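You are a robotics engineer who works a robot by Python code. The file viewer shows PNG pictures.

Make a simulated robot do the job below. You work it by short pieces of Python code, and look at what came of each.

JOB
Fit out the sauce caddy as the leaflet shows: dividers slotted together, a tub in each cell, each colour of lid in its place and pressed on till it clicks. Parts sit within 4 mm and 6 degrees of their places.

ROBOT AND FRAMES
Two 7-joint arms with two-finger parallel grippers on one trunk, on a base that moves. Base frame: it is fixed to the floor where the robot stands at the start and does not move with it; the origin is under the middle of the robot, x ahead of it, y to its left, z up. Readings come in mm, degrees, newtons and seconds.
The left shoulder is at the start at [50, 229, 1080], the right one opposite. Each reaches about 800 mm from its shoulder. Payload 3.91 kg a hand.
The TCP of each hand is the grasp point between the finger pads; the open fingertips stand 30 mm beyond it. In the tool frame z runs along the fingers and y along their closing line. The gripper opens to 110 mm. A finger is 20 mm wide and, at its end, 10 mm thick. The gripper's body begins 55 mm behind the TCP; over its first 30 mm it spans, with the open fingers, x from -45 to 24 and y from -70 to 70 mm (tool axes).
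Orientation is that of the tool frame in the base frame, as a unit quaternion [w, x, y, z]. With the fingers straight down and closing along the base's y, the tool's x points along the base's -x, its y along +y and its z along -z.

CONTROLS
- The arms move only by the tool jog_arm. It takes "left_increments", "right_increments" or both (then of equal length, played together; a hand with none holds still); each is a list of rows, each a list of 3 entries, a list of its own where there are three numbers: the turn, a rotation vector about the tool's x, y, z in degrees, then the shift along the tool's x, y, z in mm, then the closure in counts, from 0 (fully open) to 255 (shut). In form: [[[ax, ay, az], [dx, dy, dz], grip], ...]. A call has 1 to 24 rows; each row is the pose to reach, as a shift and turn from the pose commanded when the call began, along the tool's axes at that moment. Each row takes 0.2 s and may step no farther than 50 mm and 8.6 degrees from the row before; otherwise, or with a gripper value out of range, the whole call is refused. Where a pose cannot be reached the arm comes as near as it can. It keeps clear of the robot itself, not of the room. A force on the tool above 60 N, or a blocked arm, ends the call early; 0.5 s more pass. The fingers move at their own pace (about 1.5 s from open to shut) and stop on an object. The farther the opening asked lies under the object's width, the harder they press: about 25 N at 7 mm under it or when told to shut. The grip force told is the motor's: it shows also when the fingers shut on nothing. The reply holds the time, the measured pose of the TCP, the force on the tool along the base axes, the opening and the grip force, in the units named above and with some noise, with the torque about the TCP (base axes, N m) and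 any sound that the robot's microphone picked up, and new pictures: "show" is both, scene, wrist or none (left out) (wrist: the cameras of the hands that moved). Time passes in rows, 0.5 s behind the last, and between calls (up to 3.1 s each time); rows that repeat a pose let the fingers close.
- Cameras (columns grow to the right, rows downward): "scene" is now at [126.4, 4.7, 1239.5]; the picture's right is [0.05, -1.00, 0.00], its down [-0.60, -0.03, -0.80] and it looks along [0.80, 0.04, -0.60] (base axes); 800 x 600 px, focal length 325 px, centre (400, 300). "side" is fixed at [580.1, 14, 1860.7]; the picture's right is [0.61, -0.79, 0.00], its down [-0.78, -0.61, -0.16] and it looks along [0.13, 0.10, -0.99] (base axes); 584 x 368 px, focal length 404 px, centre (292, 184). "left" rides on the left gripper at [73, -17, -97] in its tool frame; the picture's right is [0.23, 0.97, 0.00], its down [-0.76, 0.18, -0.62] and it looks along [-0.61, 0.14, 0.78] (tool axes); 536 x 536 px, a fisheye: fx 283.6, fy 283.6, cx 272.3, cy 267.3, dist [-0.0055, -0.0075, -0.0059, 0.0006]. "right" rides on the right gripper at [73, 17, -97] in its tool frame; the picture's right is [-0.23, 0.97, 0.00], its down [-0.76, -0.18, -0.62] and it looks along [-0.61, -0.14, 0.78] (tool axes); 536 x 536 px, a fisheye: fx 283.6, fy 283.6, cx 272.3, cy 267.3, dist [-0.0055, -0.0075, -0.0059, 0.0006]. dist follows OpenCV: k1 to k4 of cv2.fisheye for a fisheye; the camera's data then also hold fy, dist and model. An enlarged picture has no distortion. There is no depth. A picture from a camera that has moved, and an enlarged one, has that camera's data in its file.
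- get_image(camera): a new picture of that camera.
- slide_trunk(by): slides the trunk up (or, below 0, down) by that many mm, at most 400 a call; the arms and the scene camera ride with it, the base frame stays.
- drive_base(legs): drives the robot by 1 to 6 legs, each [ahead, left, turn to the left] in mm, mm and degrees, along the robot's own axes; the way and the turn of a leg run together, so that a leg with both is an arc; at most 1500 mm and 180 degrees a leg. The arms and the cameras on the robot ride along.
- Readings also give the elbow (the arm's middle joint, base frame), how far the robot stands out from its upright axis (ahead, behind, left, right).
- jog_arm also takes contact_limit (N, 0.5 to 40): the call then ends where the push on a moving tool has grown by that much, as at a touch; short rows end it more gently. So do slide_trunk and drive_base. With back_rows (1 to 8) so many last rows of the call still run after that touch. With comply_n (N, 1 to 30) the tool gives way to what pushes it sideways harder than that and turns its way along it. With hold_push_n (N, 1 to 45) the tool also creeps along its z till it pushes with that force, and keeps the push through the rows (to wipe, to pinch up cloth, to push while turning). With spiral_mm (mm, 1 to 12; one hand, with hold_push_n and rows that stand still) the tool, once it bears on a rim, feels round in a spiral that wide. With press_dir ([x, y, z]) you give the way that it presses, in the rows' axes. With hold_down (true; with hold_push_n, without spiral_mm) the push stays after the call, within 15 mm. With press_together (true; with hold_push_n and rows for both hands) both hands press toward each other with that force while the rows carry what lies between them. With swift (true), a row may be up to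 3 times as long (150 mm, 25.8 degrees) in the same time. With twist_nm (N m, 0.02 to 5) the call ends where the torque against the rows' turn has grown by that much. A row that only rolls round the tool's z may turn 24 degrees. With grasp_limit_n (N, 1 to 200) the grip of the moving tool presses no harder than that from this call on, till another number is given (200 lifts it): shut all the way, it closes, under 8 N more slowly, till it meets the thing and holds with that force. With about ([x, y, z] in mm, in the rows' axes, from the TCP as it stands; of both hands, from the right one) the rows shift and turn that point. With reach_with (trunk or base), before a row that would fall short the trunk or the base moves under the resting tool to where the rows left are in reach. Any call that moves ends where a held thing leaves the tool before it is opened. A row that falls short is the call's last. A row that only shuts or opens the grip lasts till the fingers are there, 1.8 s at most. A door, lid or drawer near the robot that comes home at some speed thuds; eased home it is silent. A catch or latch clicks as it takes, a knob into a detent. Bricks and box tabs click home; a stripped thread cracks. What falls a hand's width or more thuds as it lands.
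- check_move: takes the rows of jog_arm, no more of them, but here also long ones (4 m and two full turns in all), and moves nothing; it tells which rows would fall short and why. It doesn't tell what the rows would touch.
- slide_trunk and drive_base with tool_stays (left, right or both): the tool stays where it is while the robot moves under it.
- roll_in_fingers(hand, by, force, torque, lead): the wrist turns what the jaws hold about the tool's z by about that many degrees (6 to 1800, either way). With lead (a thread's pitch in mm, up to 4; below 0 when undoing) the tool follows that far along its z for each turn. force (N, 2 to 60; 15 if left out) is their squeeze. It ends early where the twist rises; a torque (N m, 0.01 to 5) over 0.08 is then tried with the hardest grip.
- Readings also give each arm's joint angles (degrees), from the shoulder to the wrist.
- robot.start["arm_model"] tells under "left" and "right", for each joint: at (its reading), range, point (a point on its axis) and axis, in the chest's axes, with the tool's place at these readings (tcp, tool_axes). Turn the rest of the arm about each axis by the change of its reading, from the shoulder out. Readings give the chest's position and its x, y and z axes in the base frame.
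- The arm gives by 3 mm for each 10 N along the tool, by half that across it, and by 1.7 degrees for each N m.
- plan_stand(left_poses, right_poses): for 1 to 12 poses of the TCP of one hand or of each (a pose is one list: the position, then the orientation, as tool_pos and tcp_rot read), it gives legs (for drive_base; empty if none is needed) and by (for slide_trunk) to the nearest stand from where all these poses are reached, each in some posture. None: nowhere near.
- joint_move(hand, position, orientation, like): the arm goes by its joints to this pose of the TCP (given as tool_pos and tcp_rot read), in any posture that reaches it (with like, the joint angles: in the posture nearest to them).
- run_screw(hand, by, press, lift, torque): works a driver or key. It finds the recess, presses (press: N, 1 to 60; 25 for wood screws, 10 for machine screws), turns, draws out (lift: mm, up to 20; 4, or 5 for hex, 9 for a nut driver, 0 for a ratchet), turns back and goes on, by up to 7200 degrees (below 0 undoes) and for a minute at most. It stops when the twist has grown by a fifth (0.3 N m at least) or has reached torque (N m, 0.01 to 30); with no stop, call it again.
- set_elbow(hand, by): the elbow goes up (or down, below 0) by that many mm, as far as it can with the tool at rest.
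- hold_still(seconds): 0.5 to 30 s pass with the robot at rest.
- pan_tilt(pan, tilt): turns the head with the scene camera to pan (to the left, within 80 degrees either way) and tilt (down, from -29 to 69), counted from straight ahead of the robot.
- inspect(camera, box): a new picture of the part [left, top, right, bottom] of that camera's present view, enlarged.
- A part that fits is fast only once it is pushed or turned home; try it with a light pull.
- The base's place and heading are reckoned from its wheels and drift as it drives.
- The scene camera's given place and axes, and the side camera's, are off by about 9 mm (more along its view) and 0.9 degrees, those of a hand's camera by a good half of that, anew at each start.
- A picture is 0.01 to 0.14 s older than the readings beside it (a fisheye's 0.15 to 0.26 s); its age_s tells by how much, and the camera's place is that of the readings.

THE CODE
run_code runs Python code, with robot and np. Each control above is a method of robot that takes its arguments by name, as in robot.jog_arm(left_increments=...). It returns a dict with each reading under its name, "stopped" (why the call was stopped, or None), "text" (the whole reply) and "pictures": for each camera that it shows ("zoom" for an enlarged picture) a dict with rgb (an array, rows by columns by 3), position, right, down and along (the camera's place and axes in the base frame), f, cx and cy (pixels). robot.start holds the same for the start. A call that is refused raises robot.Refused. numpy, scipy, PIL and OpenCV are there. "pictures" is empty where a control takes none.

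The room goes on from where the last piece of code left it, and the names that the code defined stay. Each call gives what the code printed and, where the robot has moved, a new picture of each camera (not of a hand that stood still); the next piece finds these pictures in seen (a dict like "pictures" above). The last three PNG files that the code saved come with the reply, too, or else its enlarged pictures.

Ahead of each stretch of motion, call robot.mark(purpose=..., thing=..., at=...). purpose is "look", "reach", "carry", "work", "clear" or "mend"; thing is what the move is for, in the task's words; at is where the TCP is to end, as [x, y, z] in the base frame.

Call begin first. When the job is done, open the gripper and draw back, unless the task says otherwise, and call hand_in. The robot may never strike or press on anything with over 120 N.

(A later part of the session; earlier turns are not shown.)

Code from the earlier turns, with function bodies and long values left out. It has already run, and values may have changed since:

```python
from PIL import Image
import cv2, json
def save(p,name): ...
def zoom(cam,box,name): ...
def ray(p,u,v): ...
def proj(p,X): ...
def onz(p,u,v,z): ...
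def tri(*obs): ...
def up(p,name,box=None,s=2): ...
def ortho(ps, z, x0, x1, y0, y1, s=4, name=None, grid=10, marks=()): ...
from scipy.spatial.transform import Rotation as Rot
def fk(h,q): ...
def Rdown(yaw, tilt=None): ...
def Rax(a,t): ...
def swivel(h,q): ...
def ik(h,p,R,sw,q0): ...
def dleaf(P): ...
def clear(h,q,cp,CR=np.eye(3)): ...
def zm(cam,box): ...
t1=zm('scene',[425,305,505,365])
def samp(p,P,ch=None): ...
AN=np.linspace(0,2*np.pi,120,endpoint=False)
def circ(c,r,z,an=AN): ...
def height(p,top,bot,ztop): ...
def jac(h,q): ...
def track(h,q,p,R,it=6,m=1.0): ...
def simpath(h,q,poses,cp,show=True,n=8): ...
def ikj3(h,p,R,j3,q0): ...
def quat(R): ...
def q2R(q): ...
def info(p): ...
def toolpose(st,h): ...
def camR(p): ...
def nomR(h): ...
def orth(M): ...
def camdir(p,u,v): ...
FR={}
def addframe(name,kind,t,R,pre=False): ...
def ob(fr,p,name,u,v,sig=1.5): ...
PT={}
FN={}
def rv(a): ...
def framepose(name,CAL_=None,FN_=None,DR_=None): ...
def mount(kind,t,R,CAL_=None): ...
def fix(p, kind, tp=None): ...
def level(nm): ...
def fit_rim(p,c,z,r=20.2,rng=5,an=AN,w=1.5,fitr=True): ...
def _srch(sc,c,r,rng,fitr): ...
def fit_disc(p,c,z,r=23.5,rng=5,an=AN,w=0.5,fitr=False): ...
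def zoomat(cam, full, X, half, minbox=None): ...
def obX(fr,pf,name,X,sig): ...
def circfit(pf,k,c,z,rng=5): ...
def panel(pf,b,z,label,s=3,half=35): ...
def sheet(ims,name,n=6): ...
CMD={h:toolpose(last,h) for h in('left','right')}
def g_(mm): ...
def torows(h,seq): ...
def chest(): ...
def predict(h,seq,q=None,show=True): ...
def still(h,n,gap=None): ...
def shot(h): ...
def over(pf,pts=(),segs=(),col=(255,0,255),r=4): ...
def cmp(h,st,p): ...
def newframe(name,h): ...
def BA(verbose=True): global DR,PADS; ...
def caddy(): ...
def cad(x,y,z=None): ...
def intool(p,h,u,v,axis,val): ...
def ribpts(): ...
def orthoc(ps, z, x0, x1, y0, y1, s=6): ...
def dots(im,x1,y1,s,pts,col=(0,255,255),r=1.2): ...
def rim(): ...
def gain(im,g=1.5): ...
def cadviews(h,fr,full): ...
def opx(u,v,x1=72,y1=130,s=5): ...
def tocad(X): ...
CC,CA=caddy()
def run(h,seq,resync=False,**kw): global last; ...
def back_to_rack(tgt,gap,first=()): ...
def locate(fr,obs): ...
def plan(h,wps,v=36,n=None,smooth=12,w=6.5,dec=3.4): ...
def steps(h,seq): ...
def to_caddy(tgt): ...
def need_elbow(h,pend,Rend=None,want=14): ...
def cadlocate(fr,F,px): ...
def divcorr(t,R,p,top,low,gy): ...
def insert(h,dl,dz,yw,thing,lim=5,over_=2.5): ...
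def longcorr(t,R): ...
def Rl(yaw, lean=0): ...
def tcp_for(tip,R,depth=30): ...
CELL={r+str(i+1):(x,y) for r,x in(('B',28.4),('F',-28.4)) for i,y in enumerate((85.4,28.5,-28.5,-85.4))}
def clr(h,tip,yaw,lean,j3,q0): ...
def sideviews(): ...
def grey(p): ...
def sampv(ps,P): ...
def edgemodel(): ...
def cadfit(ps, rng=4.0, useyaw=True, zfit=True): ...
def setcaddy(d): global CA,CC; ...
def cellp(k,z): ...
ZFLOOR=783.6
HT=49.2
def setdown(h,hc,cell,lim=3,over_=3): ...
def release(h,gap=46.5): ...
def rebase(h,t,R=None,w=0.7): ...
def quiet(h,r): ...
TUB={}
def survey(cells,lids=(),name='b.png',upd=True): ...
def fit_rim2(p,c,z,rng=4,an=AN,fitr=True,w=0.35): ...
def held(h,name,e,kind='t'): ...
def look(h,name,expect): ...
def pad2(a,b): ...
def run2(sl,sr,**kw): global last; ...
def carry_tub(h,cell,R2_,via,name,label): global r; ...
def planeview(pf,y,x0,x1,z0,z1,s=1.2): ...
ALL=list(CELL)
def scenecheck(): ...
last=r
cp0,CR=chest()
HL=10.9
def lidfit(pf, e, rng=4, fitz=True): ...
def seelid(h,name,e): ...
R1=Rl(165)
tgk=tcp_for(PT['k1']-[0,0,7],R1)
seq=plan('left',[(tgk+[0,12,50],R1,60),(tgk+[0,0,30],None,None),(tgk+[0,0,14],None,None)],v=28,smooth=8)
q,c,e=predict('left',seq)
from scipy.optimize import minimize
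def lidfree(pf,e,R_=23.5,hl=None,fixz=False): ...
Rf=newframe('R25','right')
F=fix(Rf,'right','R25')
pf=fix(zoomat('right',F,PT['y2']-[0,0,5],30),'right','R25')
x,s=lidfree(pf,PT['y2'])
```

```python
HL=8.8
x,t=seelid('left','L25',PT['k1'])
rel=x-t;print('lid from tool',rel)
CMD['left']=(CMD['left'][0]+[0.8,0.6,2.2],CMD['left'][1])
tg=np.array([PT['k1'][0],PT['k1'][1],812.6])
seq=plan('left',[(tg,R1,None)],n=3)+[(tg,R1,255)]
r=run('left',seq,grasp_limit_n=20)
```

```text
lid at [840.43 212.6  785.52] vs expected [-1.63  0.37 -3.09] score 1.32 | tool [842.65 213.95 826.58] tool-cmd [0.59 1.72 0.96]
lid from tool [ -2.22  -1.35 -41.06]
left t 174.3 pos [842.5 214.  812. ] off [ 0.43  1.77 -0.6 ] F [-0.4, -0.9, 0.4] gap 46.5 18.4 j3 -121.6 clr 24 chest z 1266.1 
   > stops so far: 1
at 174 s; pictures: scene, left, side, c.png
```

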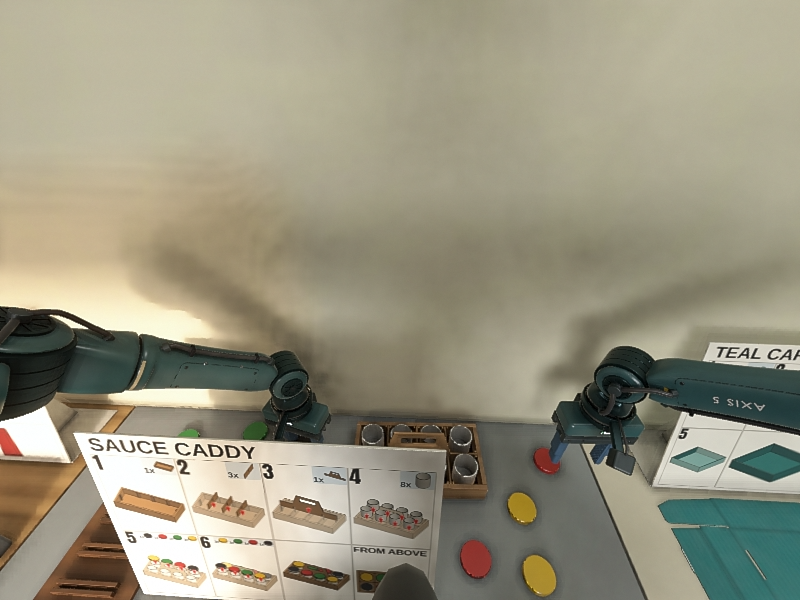

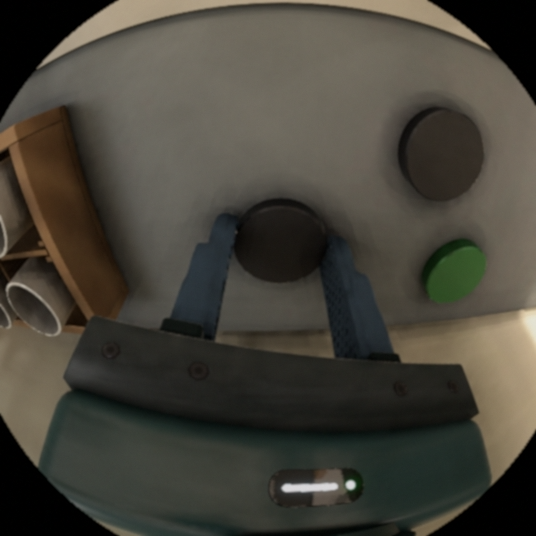

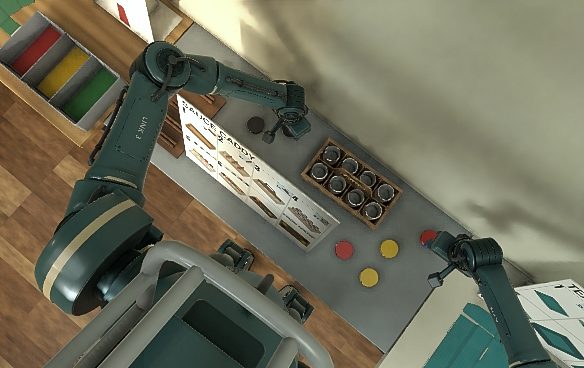

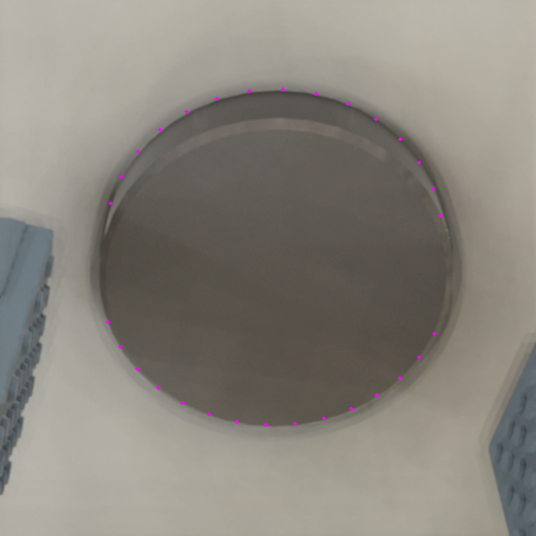

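```python
ZR=ZFLOOR+HT;LIDDED=[]
EM0=edgemodel()
def mkmodel(skip=()):
    E=[np.c_[EM0,np.zeros(len(EM0))]]
    for k in CELL:
        if k in LIDDED or k in skip: continue
        a=np.linspace(0,2*np.pi,24,endpoint=False);u=np.c_[np.cos(a),np.sin(a)]
        for r_,sg in((21,1),(19.4,-1)): E.append(np.c_[TUB[k]+r_*u,sg*u,np.full(24,ZR-CC[2])])
    return np.vstack(E)
def cadfit2(ps,M,rng=3.6):
    Z=rv([0,0,CA]);N=np.c_[M[:,2:4],np.zeros(len(M))];P0=np.c_[M[:,:2],M[:,4]]
    def sc(d):
        P=P0@rv([0,0,d[3]]).T+[d[0],d[1],d[2]]
        a,s1=sampv(ps,(P-0.4*N)@Z.T+CC);b,s2=sampv(ps,(P+0.4*N)@Z.T+CC);v=np.where((s1==s2)&(s1>=0),a-b,0)
        return np.mean(np.sqrt(np.clip(np.abs(v),0,0.4))*np.where(v>0,1,0.2))
    g=np.arange(-rng,rng+.01,0.6);c=tocad(ps[0]['position']);k=c[:2]/c[2];out=[]
    for z0 in(-2,0,2):
        best=max(((sc((x+k[0]*z0,y+k[1]*z0,z0,0)),x+k[0]*z0,y+k[1]*z0) for x in g for y in g));d0=np.array([best[1],best[2],z0,0.])
        f=lambda e:-sc(e)+0.0004*(e[2]/1.2)**2+0.0003*(e[3]/.3)**2
        r=minimize(f,d0,method='Nelder-Mead',options=dict(initial_simplex=np.vstack([d0,d0+[[.4,0,0,0],[0,.4,0,0],[k[0]*.7,k[1]*.7,.7,0],[0,0,0,.2]]]),xatol=.03,fatol=1e-5,maxfev=250));out.append((r.fun,r.x))
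    f,x=min(out,key=lambda o:o[0]);return x,-f
def tubp(k,z): return cad(TUB[k][0],TUB[k][1],z)
def locate_cad(h,name,skip=()):
    full=newframe(name,h);V=cadviews(h,name,full);d,s=cadfit2(V,mkmodel(skip))
    t,R=framepose(name);Y=rv([0,0,-d[3]]);sh=rv([0,0,CA])@d[:3]
    t2=Y@(t-CC-sh)+CC;R2=Y@R;FR[name]=(h,t2,R2,False);FN[name]=np.zeros(6)
    print('caddy fit',d,round(s,2),'| tool',t2,'tool-cmd',t2-CMD[h][0],'tilt off',np.degrees(Rot.from_matrix(R2@CMD[h][1].T).as_rotvec()))
    V=[fix(p,h,name) for p in V];im=gain(orthoc(V,ZR,-72,72,-130,130,3.72),1.3)
    dots(im,72,130,3.72,[TUB[k]+20.2*np.array([np.cos(a),np.sin(a)]) for k in CELL for a in AN[::8]],col=(255,0,255),r=1)
    return t2,R2,full,im
def looklid(h,name,cell,below):
    # below: expected place of the lid's upper edge relative to the TCP (base axes)
    t2,R2,full,im=locate_cad(h,name,(cell,));e=t2+below;pf=fix(zoomat(h,fix(full,h,name),e-[0,0,4],30),h,name);x,s,im2=lidfit(pf,e,rng=3)
    print('lid edge',x,'in tool',R2.T@(x-t2),'score',round(s,2),'| off the tub',(x-tubp(cell,ZR))[:2],'bottom above rim',round(x[2]-HL-ZR,1))
    Image.fromarray(np.hstack([im[:535],im2[:535]])).save('a.png');return t2,R2,x
R2_=Rl(139);p0=CMD['left'][0].copy();tg=tubp('B4',871.5)
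robot.mark(purpose='carry',thing='black lid onto the back-right tub',at=(tg-[0,0,12]).tolist())
seq=plan('left',[(p0+[0,0,40],None,None),(p0+[5,-50,88],None,None),((850,60,922),Rl(158),None),(tg+[2,30,52],R2_,None),(tg+[0,0,30],R2_,None),(tg,R2_,None)],v=34,smooth=9);seq+=[seq[-1]]
q,c,e=predict('left',seq);print(steps('left',seq));ck=robot.check_move(left_increments=torows('left',seq))['text'];print(ck)
if c>15 and e<1 and ck=='every row is in reach':
    r=run('left',seq);tl,Rl_,lc_=looklid('left','L26','B4',np.array([0,0,-24.]));need_elbow('left',CMD['left'][0]-[0,0,15])
```

```text
predict: clear [30, 44, 59, 67, 66, 65, 65, 65, 67, 70, 73, 69, 51, 41, 39, 39] err 0.0 q [  74.  -16. -113.   41.   94.  -67.   19.] sw 12
(np.float64(32.4), np.float64(5.0))
every row is in reach
left t 177.7 pos [849.7 -95.  870.6] off [ 0.49 -0.85 -0.9 ] F [0.2, 1.4, -0.1] gap 46.5 18.4 j3 -113.4 clr 38 chest z 1265.6 
   > stops so far: 1
caddy fit [ 0.18 -0.8   1.06 -0.08] 0.32 | tool [848.49 -94.28 869.78] tool-cmd [-0.72 -0.13 -1.72] tilt off [-0.13 -0.44 -0.14]
lid edge [848.29 -94.43 846.94] in tool [ 0.21 -0.32 22.84] score 1.4 | off the tub [-0.92 -0.28] bottom above rim 5.3
predict: clear [38, 34, 30, 28, 28] err 0.0 q [  72.  -18. -114.   38.   94.  -66.   17.] sw 12
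at 178 s; pictures: scene, left, side, a.png
```

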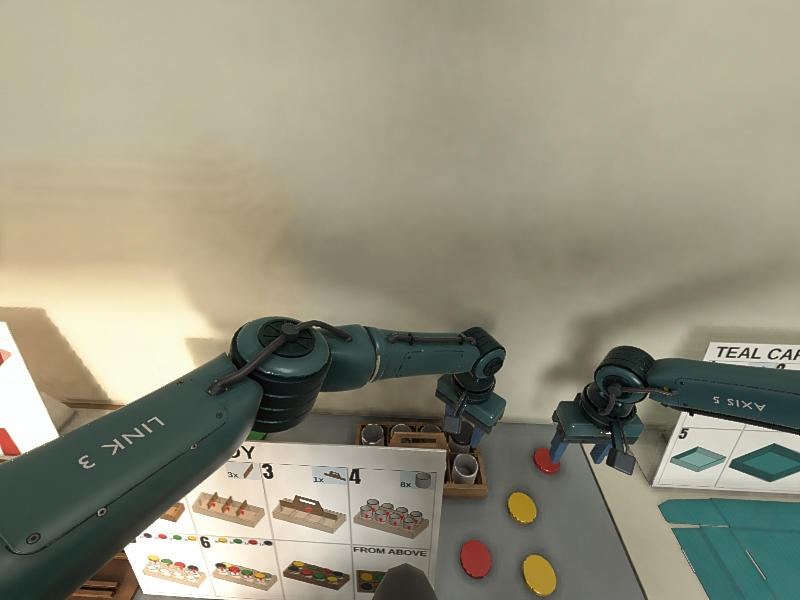

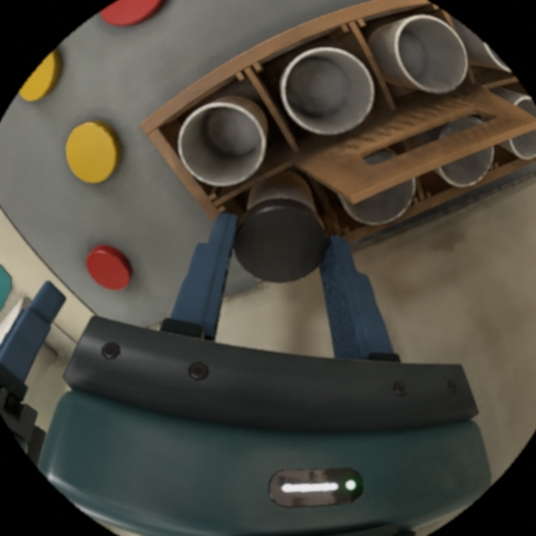

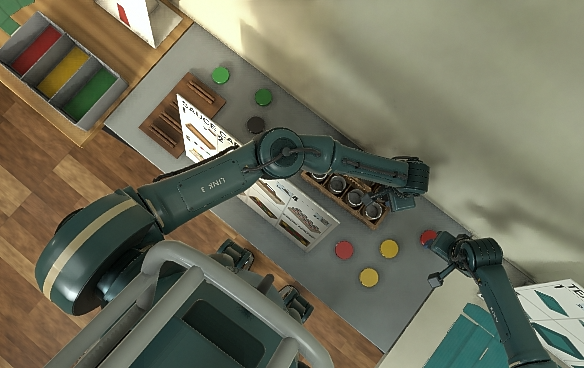

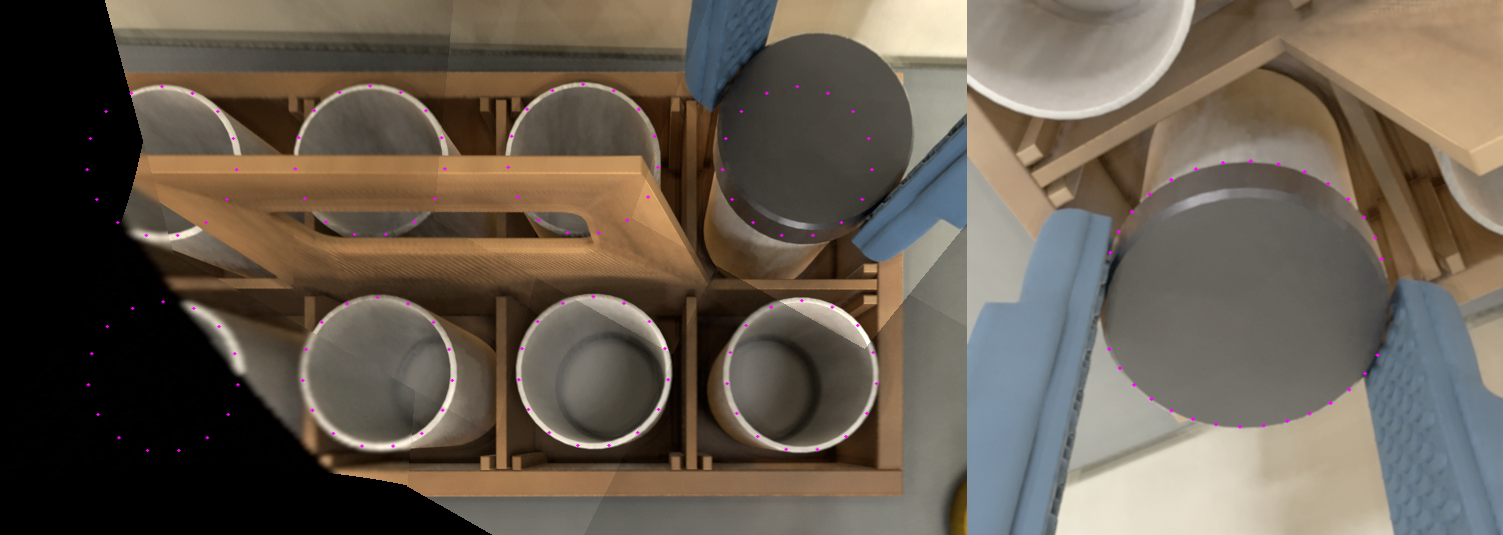

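```python
def lid_down(h,x,cell,ds,lim=3,k=0.85):
    p0=CMD[h][0].copy();Rn=CMD[h][1];dl=np.r_[(tubp(cell,0)-x)[:2],0]*k;gap=x[2]-HL-ZR
    r=run(h,[(p0+dl+[0,0,-d],Rn,255) for d in [gap*.45]+[gap+d for d in ds]],contact_limit=lim);print('went',round(p0[2]-CMD[h][0][2]-gap,1),'past the rim');return r
rebase('left',tl,Rl_,0.7)
r=lid_down('left',lc_,'B4',[-0.5,1.5,3.5,5.5,7,8.5,10])
tl,Rl_,lc_=looklid('left','L27','B4',np.array([0,0,-22.9]))
```

```text
left t 179.8 pos [849.  -93.5 859.3] off [-0.48  0.5   4.34] F [0.8, -0.7, 0.3] gap 46.5 18.3 j3 -113.4 clr 29 chest z 1265.6 STOP stopped in row 8 (left hand): the force on the tool changed by as much as was asked; the c
   > heard: snap
   > stops so far: 1
   cmd now [849.48 -94.   859.3 ] row 6
went 5.7 past the rim
caddy fit [-0.04 -0.11  1.28 -0.12] 0.3 | tool [849.43 -93.53 858.26] tool-cmd [-0.05  0.47 -1.04] tilt off [-0.07 -0.15  0.01]
lid edge [849.11 -93.5  835.8 ] in tool [ 0.4  -0.24 22.46] score 1.38 | off the tub [-0.09  0.65] bottom above rim -5.8
at 180 s; pictures: scene, left, side, a.png
```

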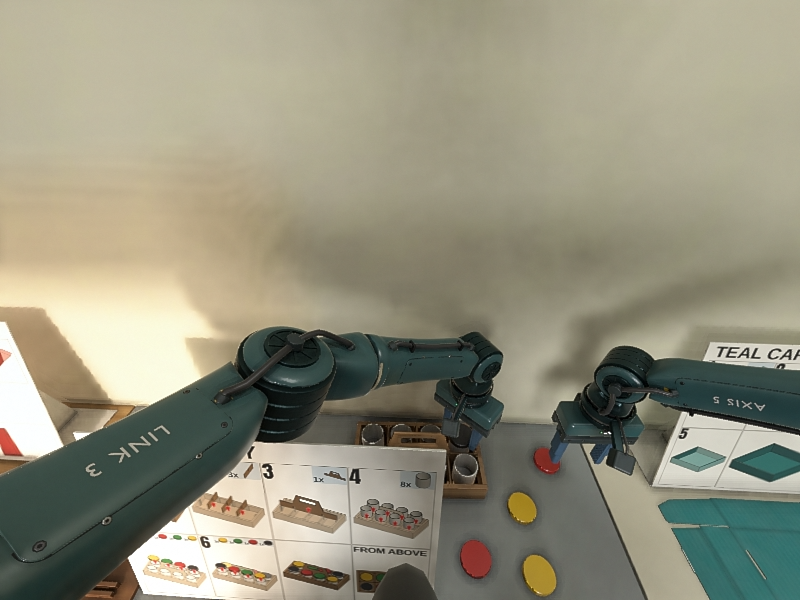

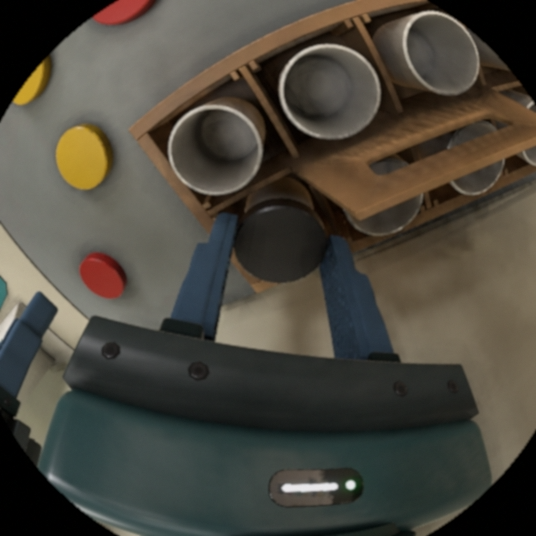

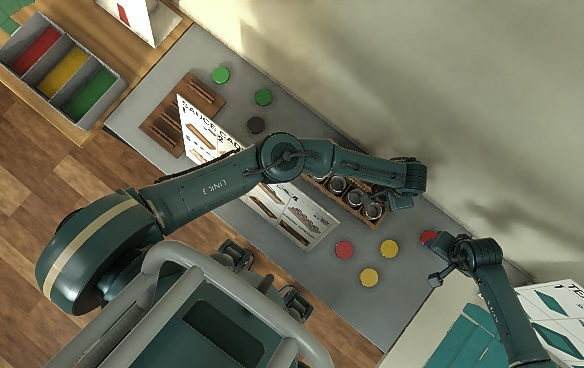

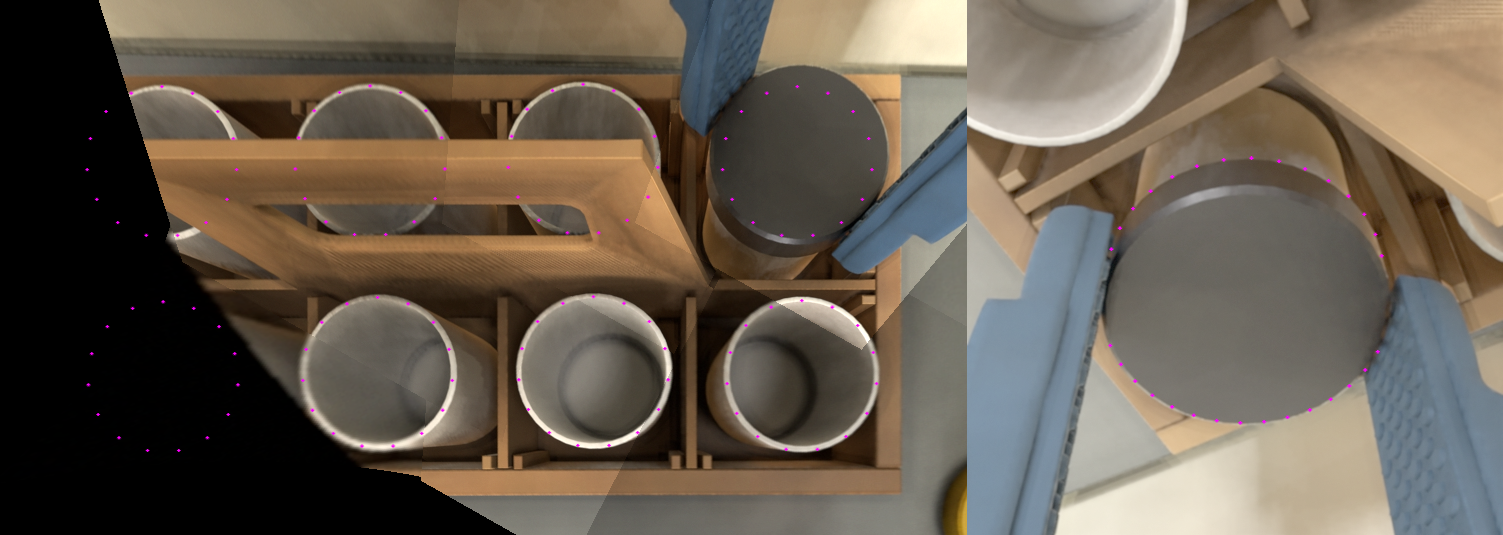

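```python
robot.mark(purpose='work',thing='black lid: press home and check',at=CMD['left'][0].tolist())
p0,Rn=CMD['left'][0].copy(),CMD['left'][1]
za=zm('left',[225,150,335,260])
r=run('left',[(p0-[0,0,d],Rn,255) for d in(1.5,3,4)]+[(p0-[0,0,4],Rn,255)]*2,contact_limit=14)
tl,Rl_,lc_=looklid('left','L28','B4',np.array([0,0,-22.5]));zb=zm('left',[225,150,335,260])
r=run('left',[(p0+[0,0,1],Rn,255),(p0+[0,0,4],Rn,255),(p0+[0,0,5],Rn,255)])
zc=zm('left',[225,150,335,260]);sheet([gain(z['rgb'],1.5) for z in(za,zb,zc)],'b.png',3)
```

```text
left t 181.0 pos [848.8 -93.6 859. ] off [-0.68  0.4   3.7 ] F [0.1, 0.3, 7.0] gap 46.5 19.1 j3 -113.4 clr 29 chest z 1265.7 
   > left_mean force: [0.54, 0.79, 6.31]
   > right_mean force: [0.07, 0.22, -0.26]
   > stops so far: 1
caddy fit [ 0.3  -0.06  0.78 -0.11] 0.29 | tool [849.17 -93.53 858.04] tool-cmd [-0.31  0.46  2.74] tilt off [-0.03 -0.3   0.09]
lid edge [848.93 -93.52 835.43] in tool [ 0.36 -0.25 22.6 ] score 1.38 | off the tub [-0.27  0.63] bottom above rim -6.2
left t 181.9 pos [848.5 -93.3 863.9] off [-0.98  0.7  -0.4 ] F [1.0, -0.1, 0.2] gap 46.5 18.3 j3 -113.0 clr 33 chest z 1265.6 
   > stops so far: 1
at 182 s; pictures: scene, left, side, a.png, b.png
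```

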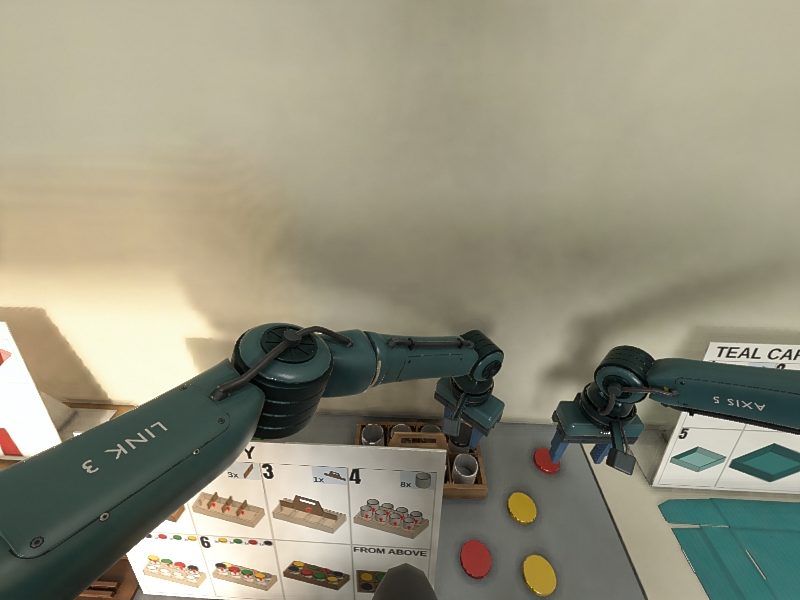

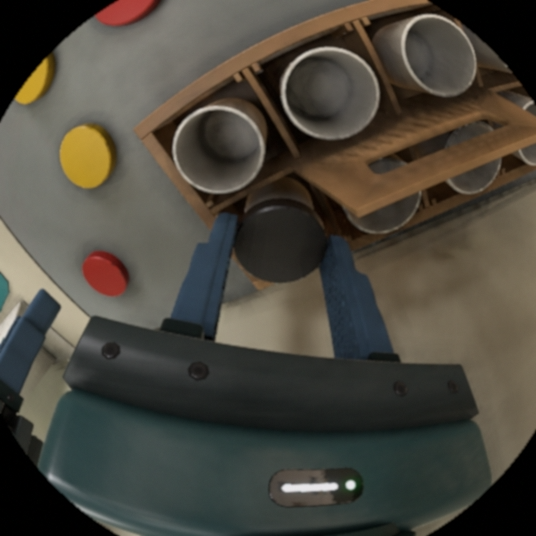

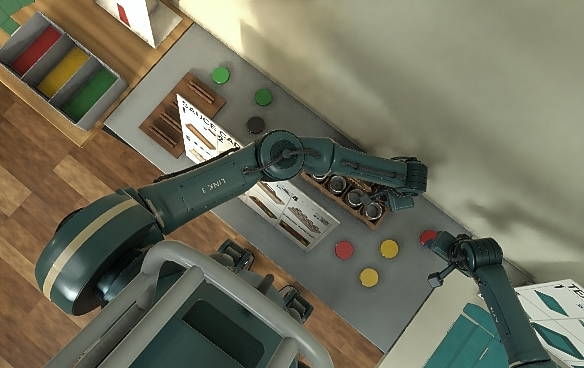

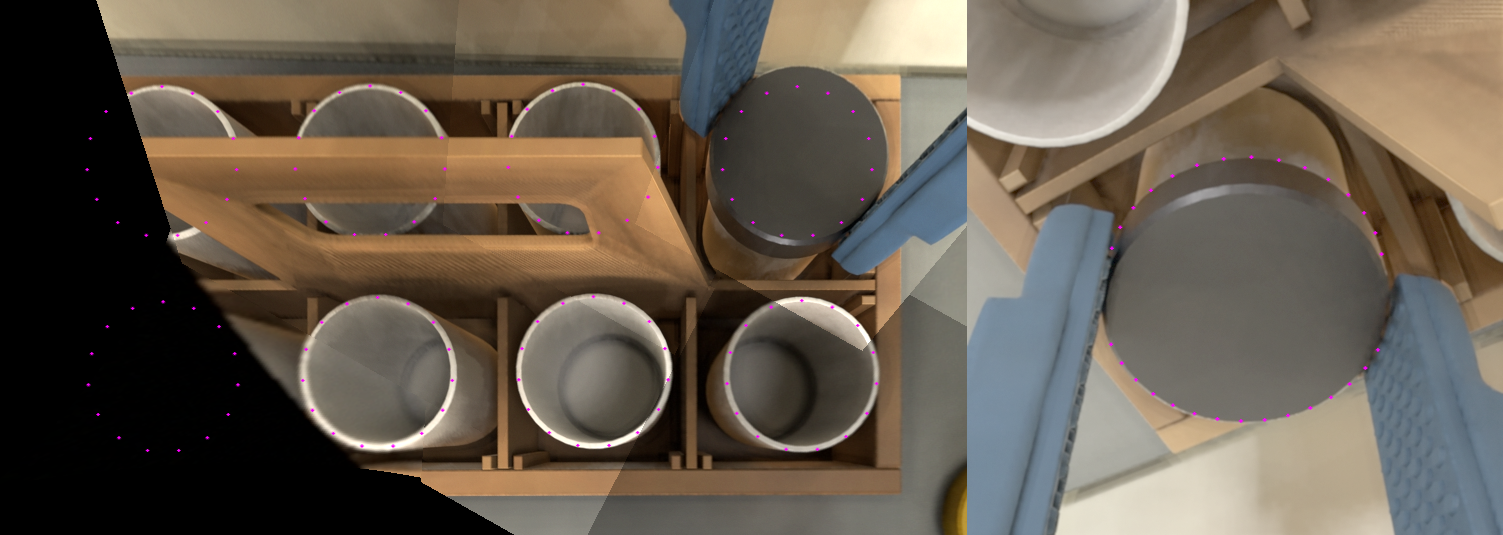

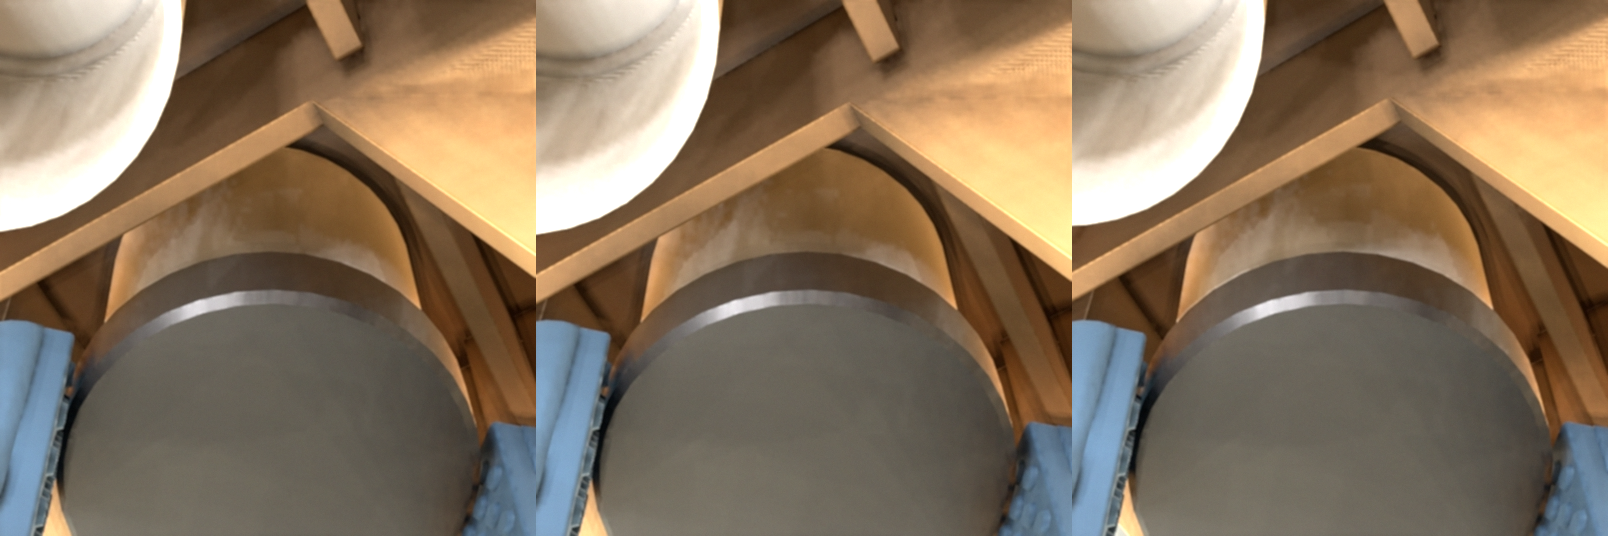

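```python
p0,Rn=CMD['left'][0].copy(),CMD['left'][1];d_=np.array([0.3,-2.9,0])
r=run('left',[(p0+d_-[0,0,d],Rn,255) for d in(1,3,5,6.5)],contact_limit=2.5)
LIDDED.append('B4');ZLID=835.6
p0=CMD['left'][0].copy();RG=Rl(180);tgG=tcp_for(PT['g1']-[0,0,4.5],RG)
sl=release('left',52)+plan('left',[(p0+[0,0,40],None,None),(p0+[0,25,66],None,None),((848,70,926),Rl(160),60),((850,220,905),RG,None),(tgG+[-6,-12,62],RG,None)],v=36,smooth=9)
RR=Rl(180+CA);tgR=tcp_for(PT['r2']-[0,0,4.5],RR)
sr=still('right',5)+plan('right',[(tgR+[-3,0,40],RR,60),(tgR+[0,0,12],None,None)],n=len(sl)-6,smooth=8)
a=predict('left',sl);b=predict('right',sr);print(steps('left',sl),steps('right',sr))
robot.mark(purpose='reach',thing='red lid',at=tgR.tolist())
if min(a[1],b[1])>15:
    r=run2(sl,sr);x,t=seelid('right','R29',PT['r2']);survey([k for k in ALL if k not in LIDDED],LIDDED)
```

```text
left t 183.4 pos [849.2 -95.  858.6] off [-0.58  1.9   0.8 ] F [-0.6, 0.2, 0.7] gap 46.5 18.3 j3 -112.9 clr 28 chest z 1265.6 STOP stopped in row 4 (left hand): the force on the tool changed by as much as was asked; the c
   > stops so far: 1
   cmd now [849.78 -96.9  858.6 ] row 4
predict: clear [27, 36, 59, 72, 68, 65, 63, 61, 62, 64, 66, 69, 68, 60, 54, 51, 50] err 0.0 q [  84.   45. -119.   80.   91.  -57.   36.] sw 24
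predict: clear [212, 212, 212, 212, 212, 212, 211, 209, 208, 207, 206, 207, 208, 209, 210, 210] err 0.0 q [  73.   43. -111.   81.  -99.   56. -139.] sw 18
(np.float64(34.8), np.float64(5.2)) (np.float64(8.6), np.float64(0.0))
left t 187.5 pos [859.2 315.  878.3] off [-0.02 -0.01  2.18] F [1.0, -0.4, 0.6] gap 59.8 0.1 j3 -118.1 clr 50 chest z 1262.9 
   > stops so far: 1
right t 187.5 pos [ 831.8 -266.1  825.2] off [-0.32 -1.34 -0.92] F [0.3, 0.5, 1.0] gap 59.9 0.1 j3 -110.4 clr 210 chest z 1262.9 
   > stops so far: 1
lid at [ 831.93 -265.01  789.71] vs expected [-0.19 -0.25  1.09] score 1.41 | tool [ 832.56 -265.33  824.98] tool-cmd [ 0.44 -0.57 -1.13]
caddy shift [-0.03  0.08 -0.02 -0.01] 0.5
caddy [818.76 -10.54 818.57] 1.3238354750688999
B1 off its cell by [0.03 1.15] score 16.0
B2 off its cell by [0.22 2.02] score 12.0
B3 off its cell by [0.74 1.75] score 12.7
F1 off its cell by [-0.93  0.72] score 16.4
F2 off its cell by [ 0.25 -0.01] score 15.7
F3 off its cell by [ 0.35 -1.04] score 15.0
F4 off its cell by [-0.54 -0.07] score 16.1
B4 off its cell by [ 0.3  -1.41] score 5.8
at 187 s; pictures: scene, right, left, side, c.png, b.png
```

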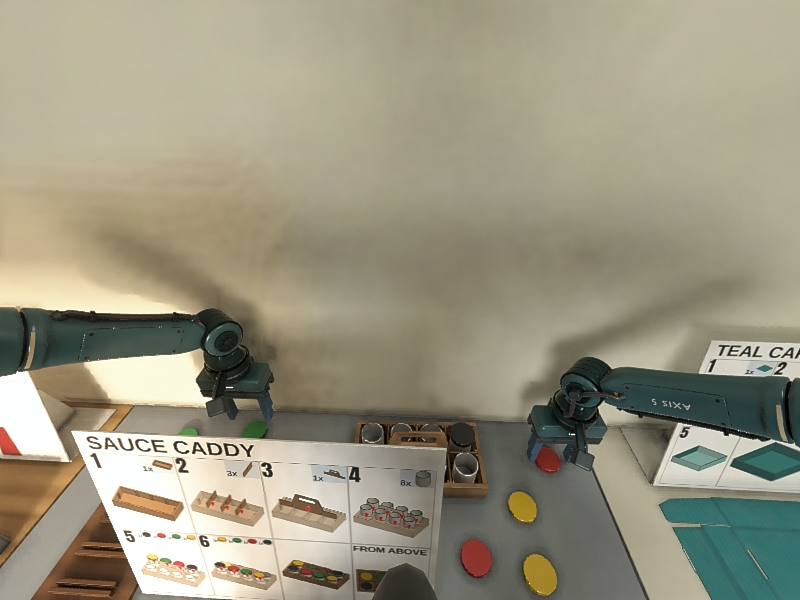

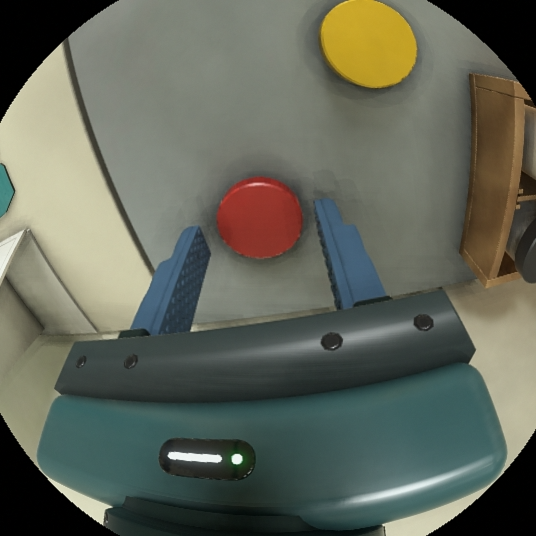

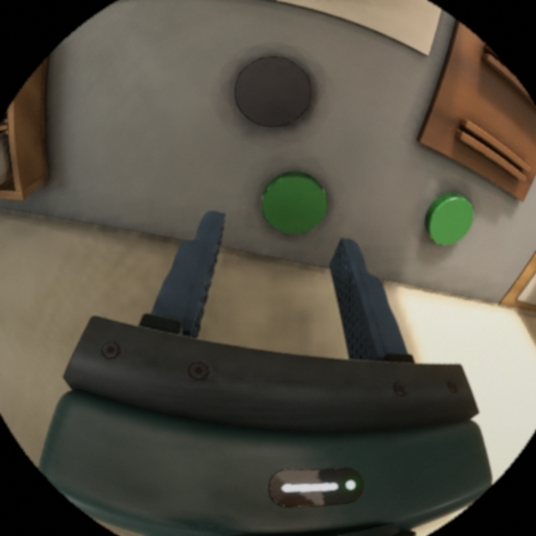

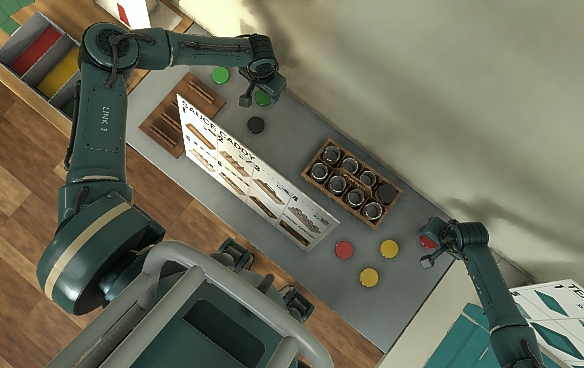

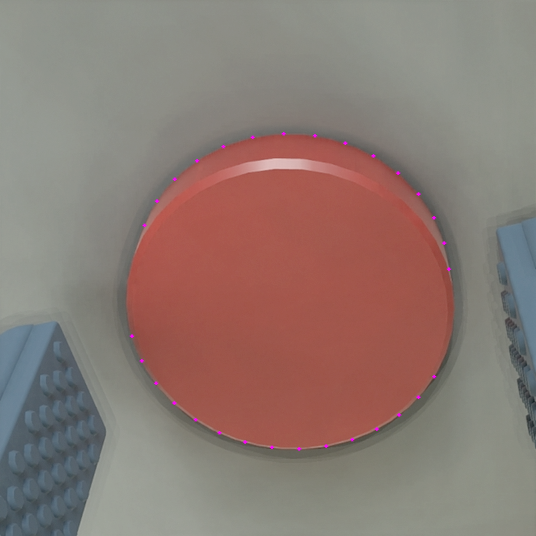

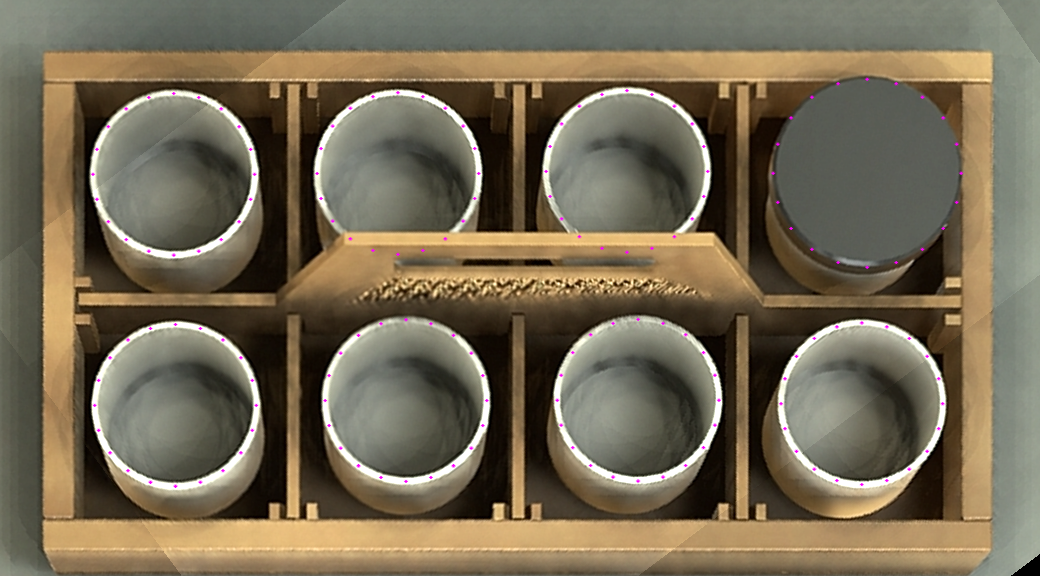

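```python
def grab_lid(h,x,t,R,edge=25.3,force=20):
    rel=x-t;zdown=0.5*(-rel[2])+0.5*(last[h+'_tool_pos'][2]-789.2)
    want=-R[:,2]*30+[0,0,-(30-edge)]      # TCP relative to the lid's upper edge centre
    p0=CMD[h][0].copy();d=np.r_[rel[:2]+want[:2],want[2]-zdown];print('to the grip',d,'(seen',round(-rel[2],1),')')
    return run(h,plan(h,[(p0+d,R,None)],n=3)+[(p0+d,R,255)],grasp_limit_n=force),-want
r,below=grab_lid('right',x,t,RR)
p0=CMD['right'][0].copy();tg=tubp('B3',ZR+5+HL)-below
robot.mark(purpose='carry',thing='red lid onto the back row, third tub',at=(tg-[0,0,11]).tolist())
seq=plan('right',[(p0+[0,0,35],None,None),(p0+[16,50,74],None,None),(tg+[8,-55,14],None,None),(tg+[2,-6,9],None,None),(tg,None,None)],v=32,smooth=8);seq+=[seq[-1]]
q,c,e=predict('right',seq);print(steps('right',seq))
if 44<r['right_finger_gap']<48 and c>15 and e<1:
    r=run('right',seq);tl,Rl_,lc_=looklid('right','R30','B3',below)
```

```text
to the grip [ -0.63   0.32 -10.34] (seen 35.3 )
right t 189.3 pos [ 829.5 -265.1  815.3] off [-1.99 -0.66 -0.48] F [-0.5, -0.5, 0.1] gap 46.2 18.4 j3 -110.6 clr 209 chest z 1262.9 
   > stops so far: 1
predict: clear [210, 204, 186, 167, 144, 123, 105, 91, 81, 78, 78, 78, 78] err 0.0 q [  76.   14. -107.   73.  -98.   67. -118.] sw 8
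(np.float64(29.9), np.float64(0.0))
right t 192.1 pos [849.5 -36.7 870.3] off [ 0.99 -0.09 -1.6 ] F [-0.3, 0.3, 1.8] gap 46.2 18.5 j3 -106.6 clr 79 chest z 1266.3 
   > stops so far: 1
caddy fit [-1.23  0.41  0.91  0.02] 0.39 | tool [850.4  -37.01 869.  ] tool-cmd [ 1.89 -0.4  -2.9 ] tilt off [ 0.07 -0.15 -0.12]
lid edge [852.56 -36.58 842.  ] in tool [-2.1   0.35 27.01] score 1.12 | off the tub [4.05 0.03] bottom above rim 0.4
at 192 s; pictures: scene, right, side, a.png
```

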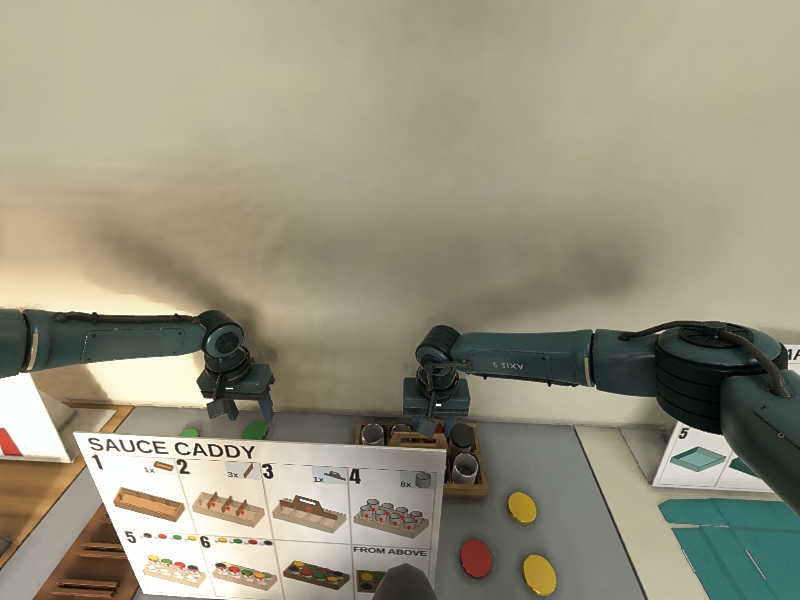

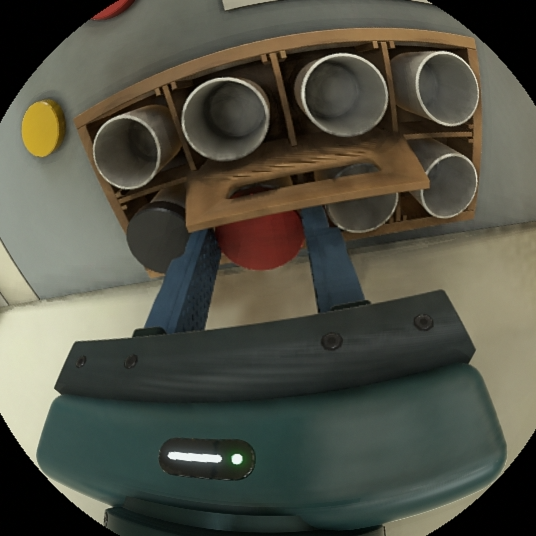

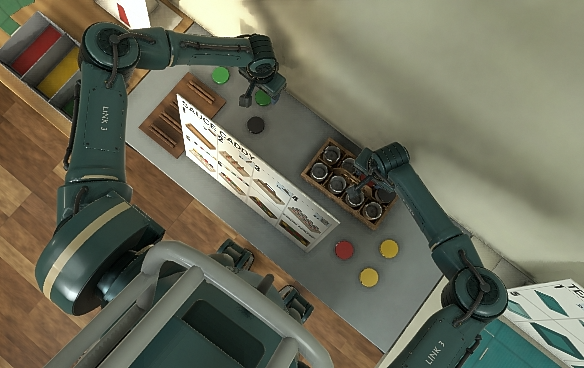

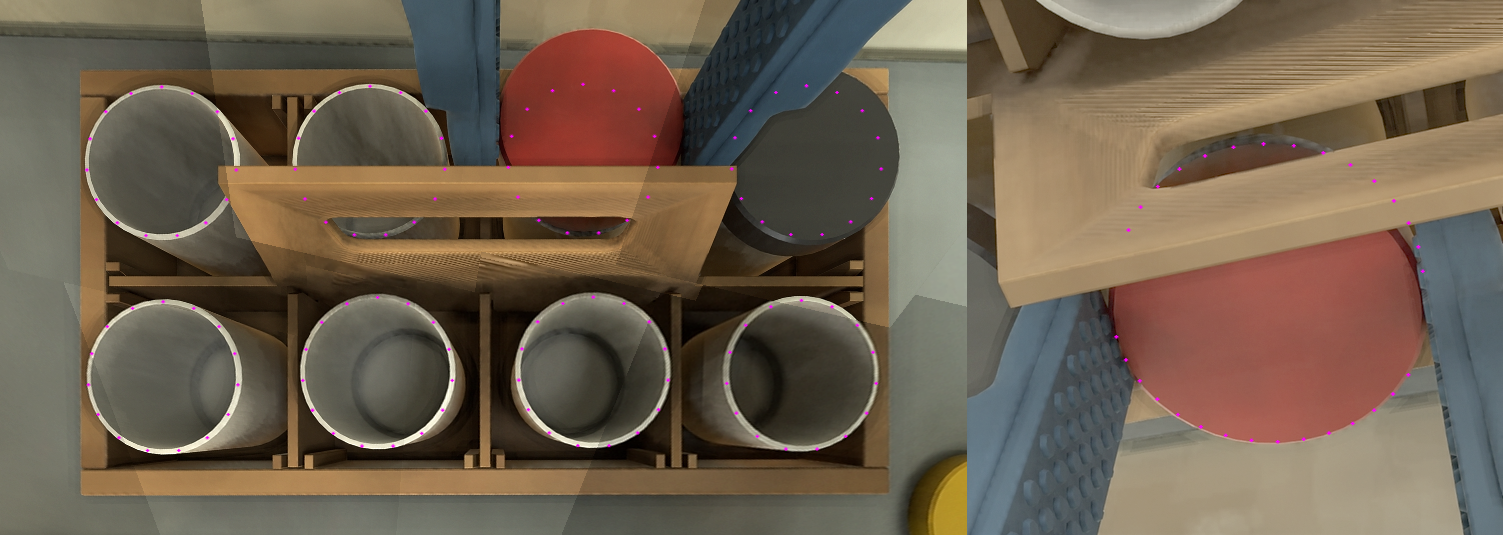

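```python
rebase('right',tl,Rl_,0.8)
p0,Rn=CMD['right'][0].copy(),CMD['right'][1];dl=np.r_[(tubp('B3',0)-lc_)[:2],0]*0.9
r=run('right',[(p0+[0,0,2.5],Rn,255),(p0+dl*.8+[0,0,3],Rn,255),(p0+dl+[0,0,2.5],Rn,255),(p0+dl+[0,0,2.5],Rn,255)])
tl,Rl_,lc_=looklid('right','R31','B3',lc_-tl)
```

```text
right t 192.9 pos [844.  -37.1 872.6] off [-2.38 -0.14  0.52] F [0.1, -0.6, -0.1] gap 46.2 18.0 j3 -106.6 clr 73 chest z 1266.3 
   > stops so far: 1
caddy fit [-1.19 -0.34  0.09  0.17] 0.39 | tool [845.25 -36.59 872.7 ] tool-cmd [-1.12  0.37  0.62] tilt off [ 0.04 -0.02 -0.15]
lid edge [850.46 -37.27 842.13] in tool [-5.14 -0.82 30.58] score 1.11 | off the tub [ 1.95 -0.66] bottom above rim 0.5
at 193 s; pictures: scene, right, side, a.png
```

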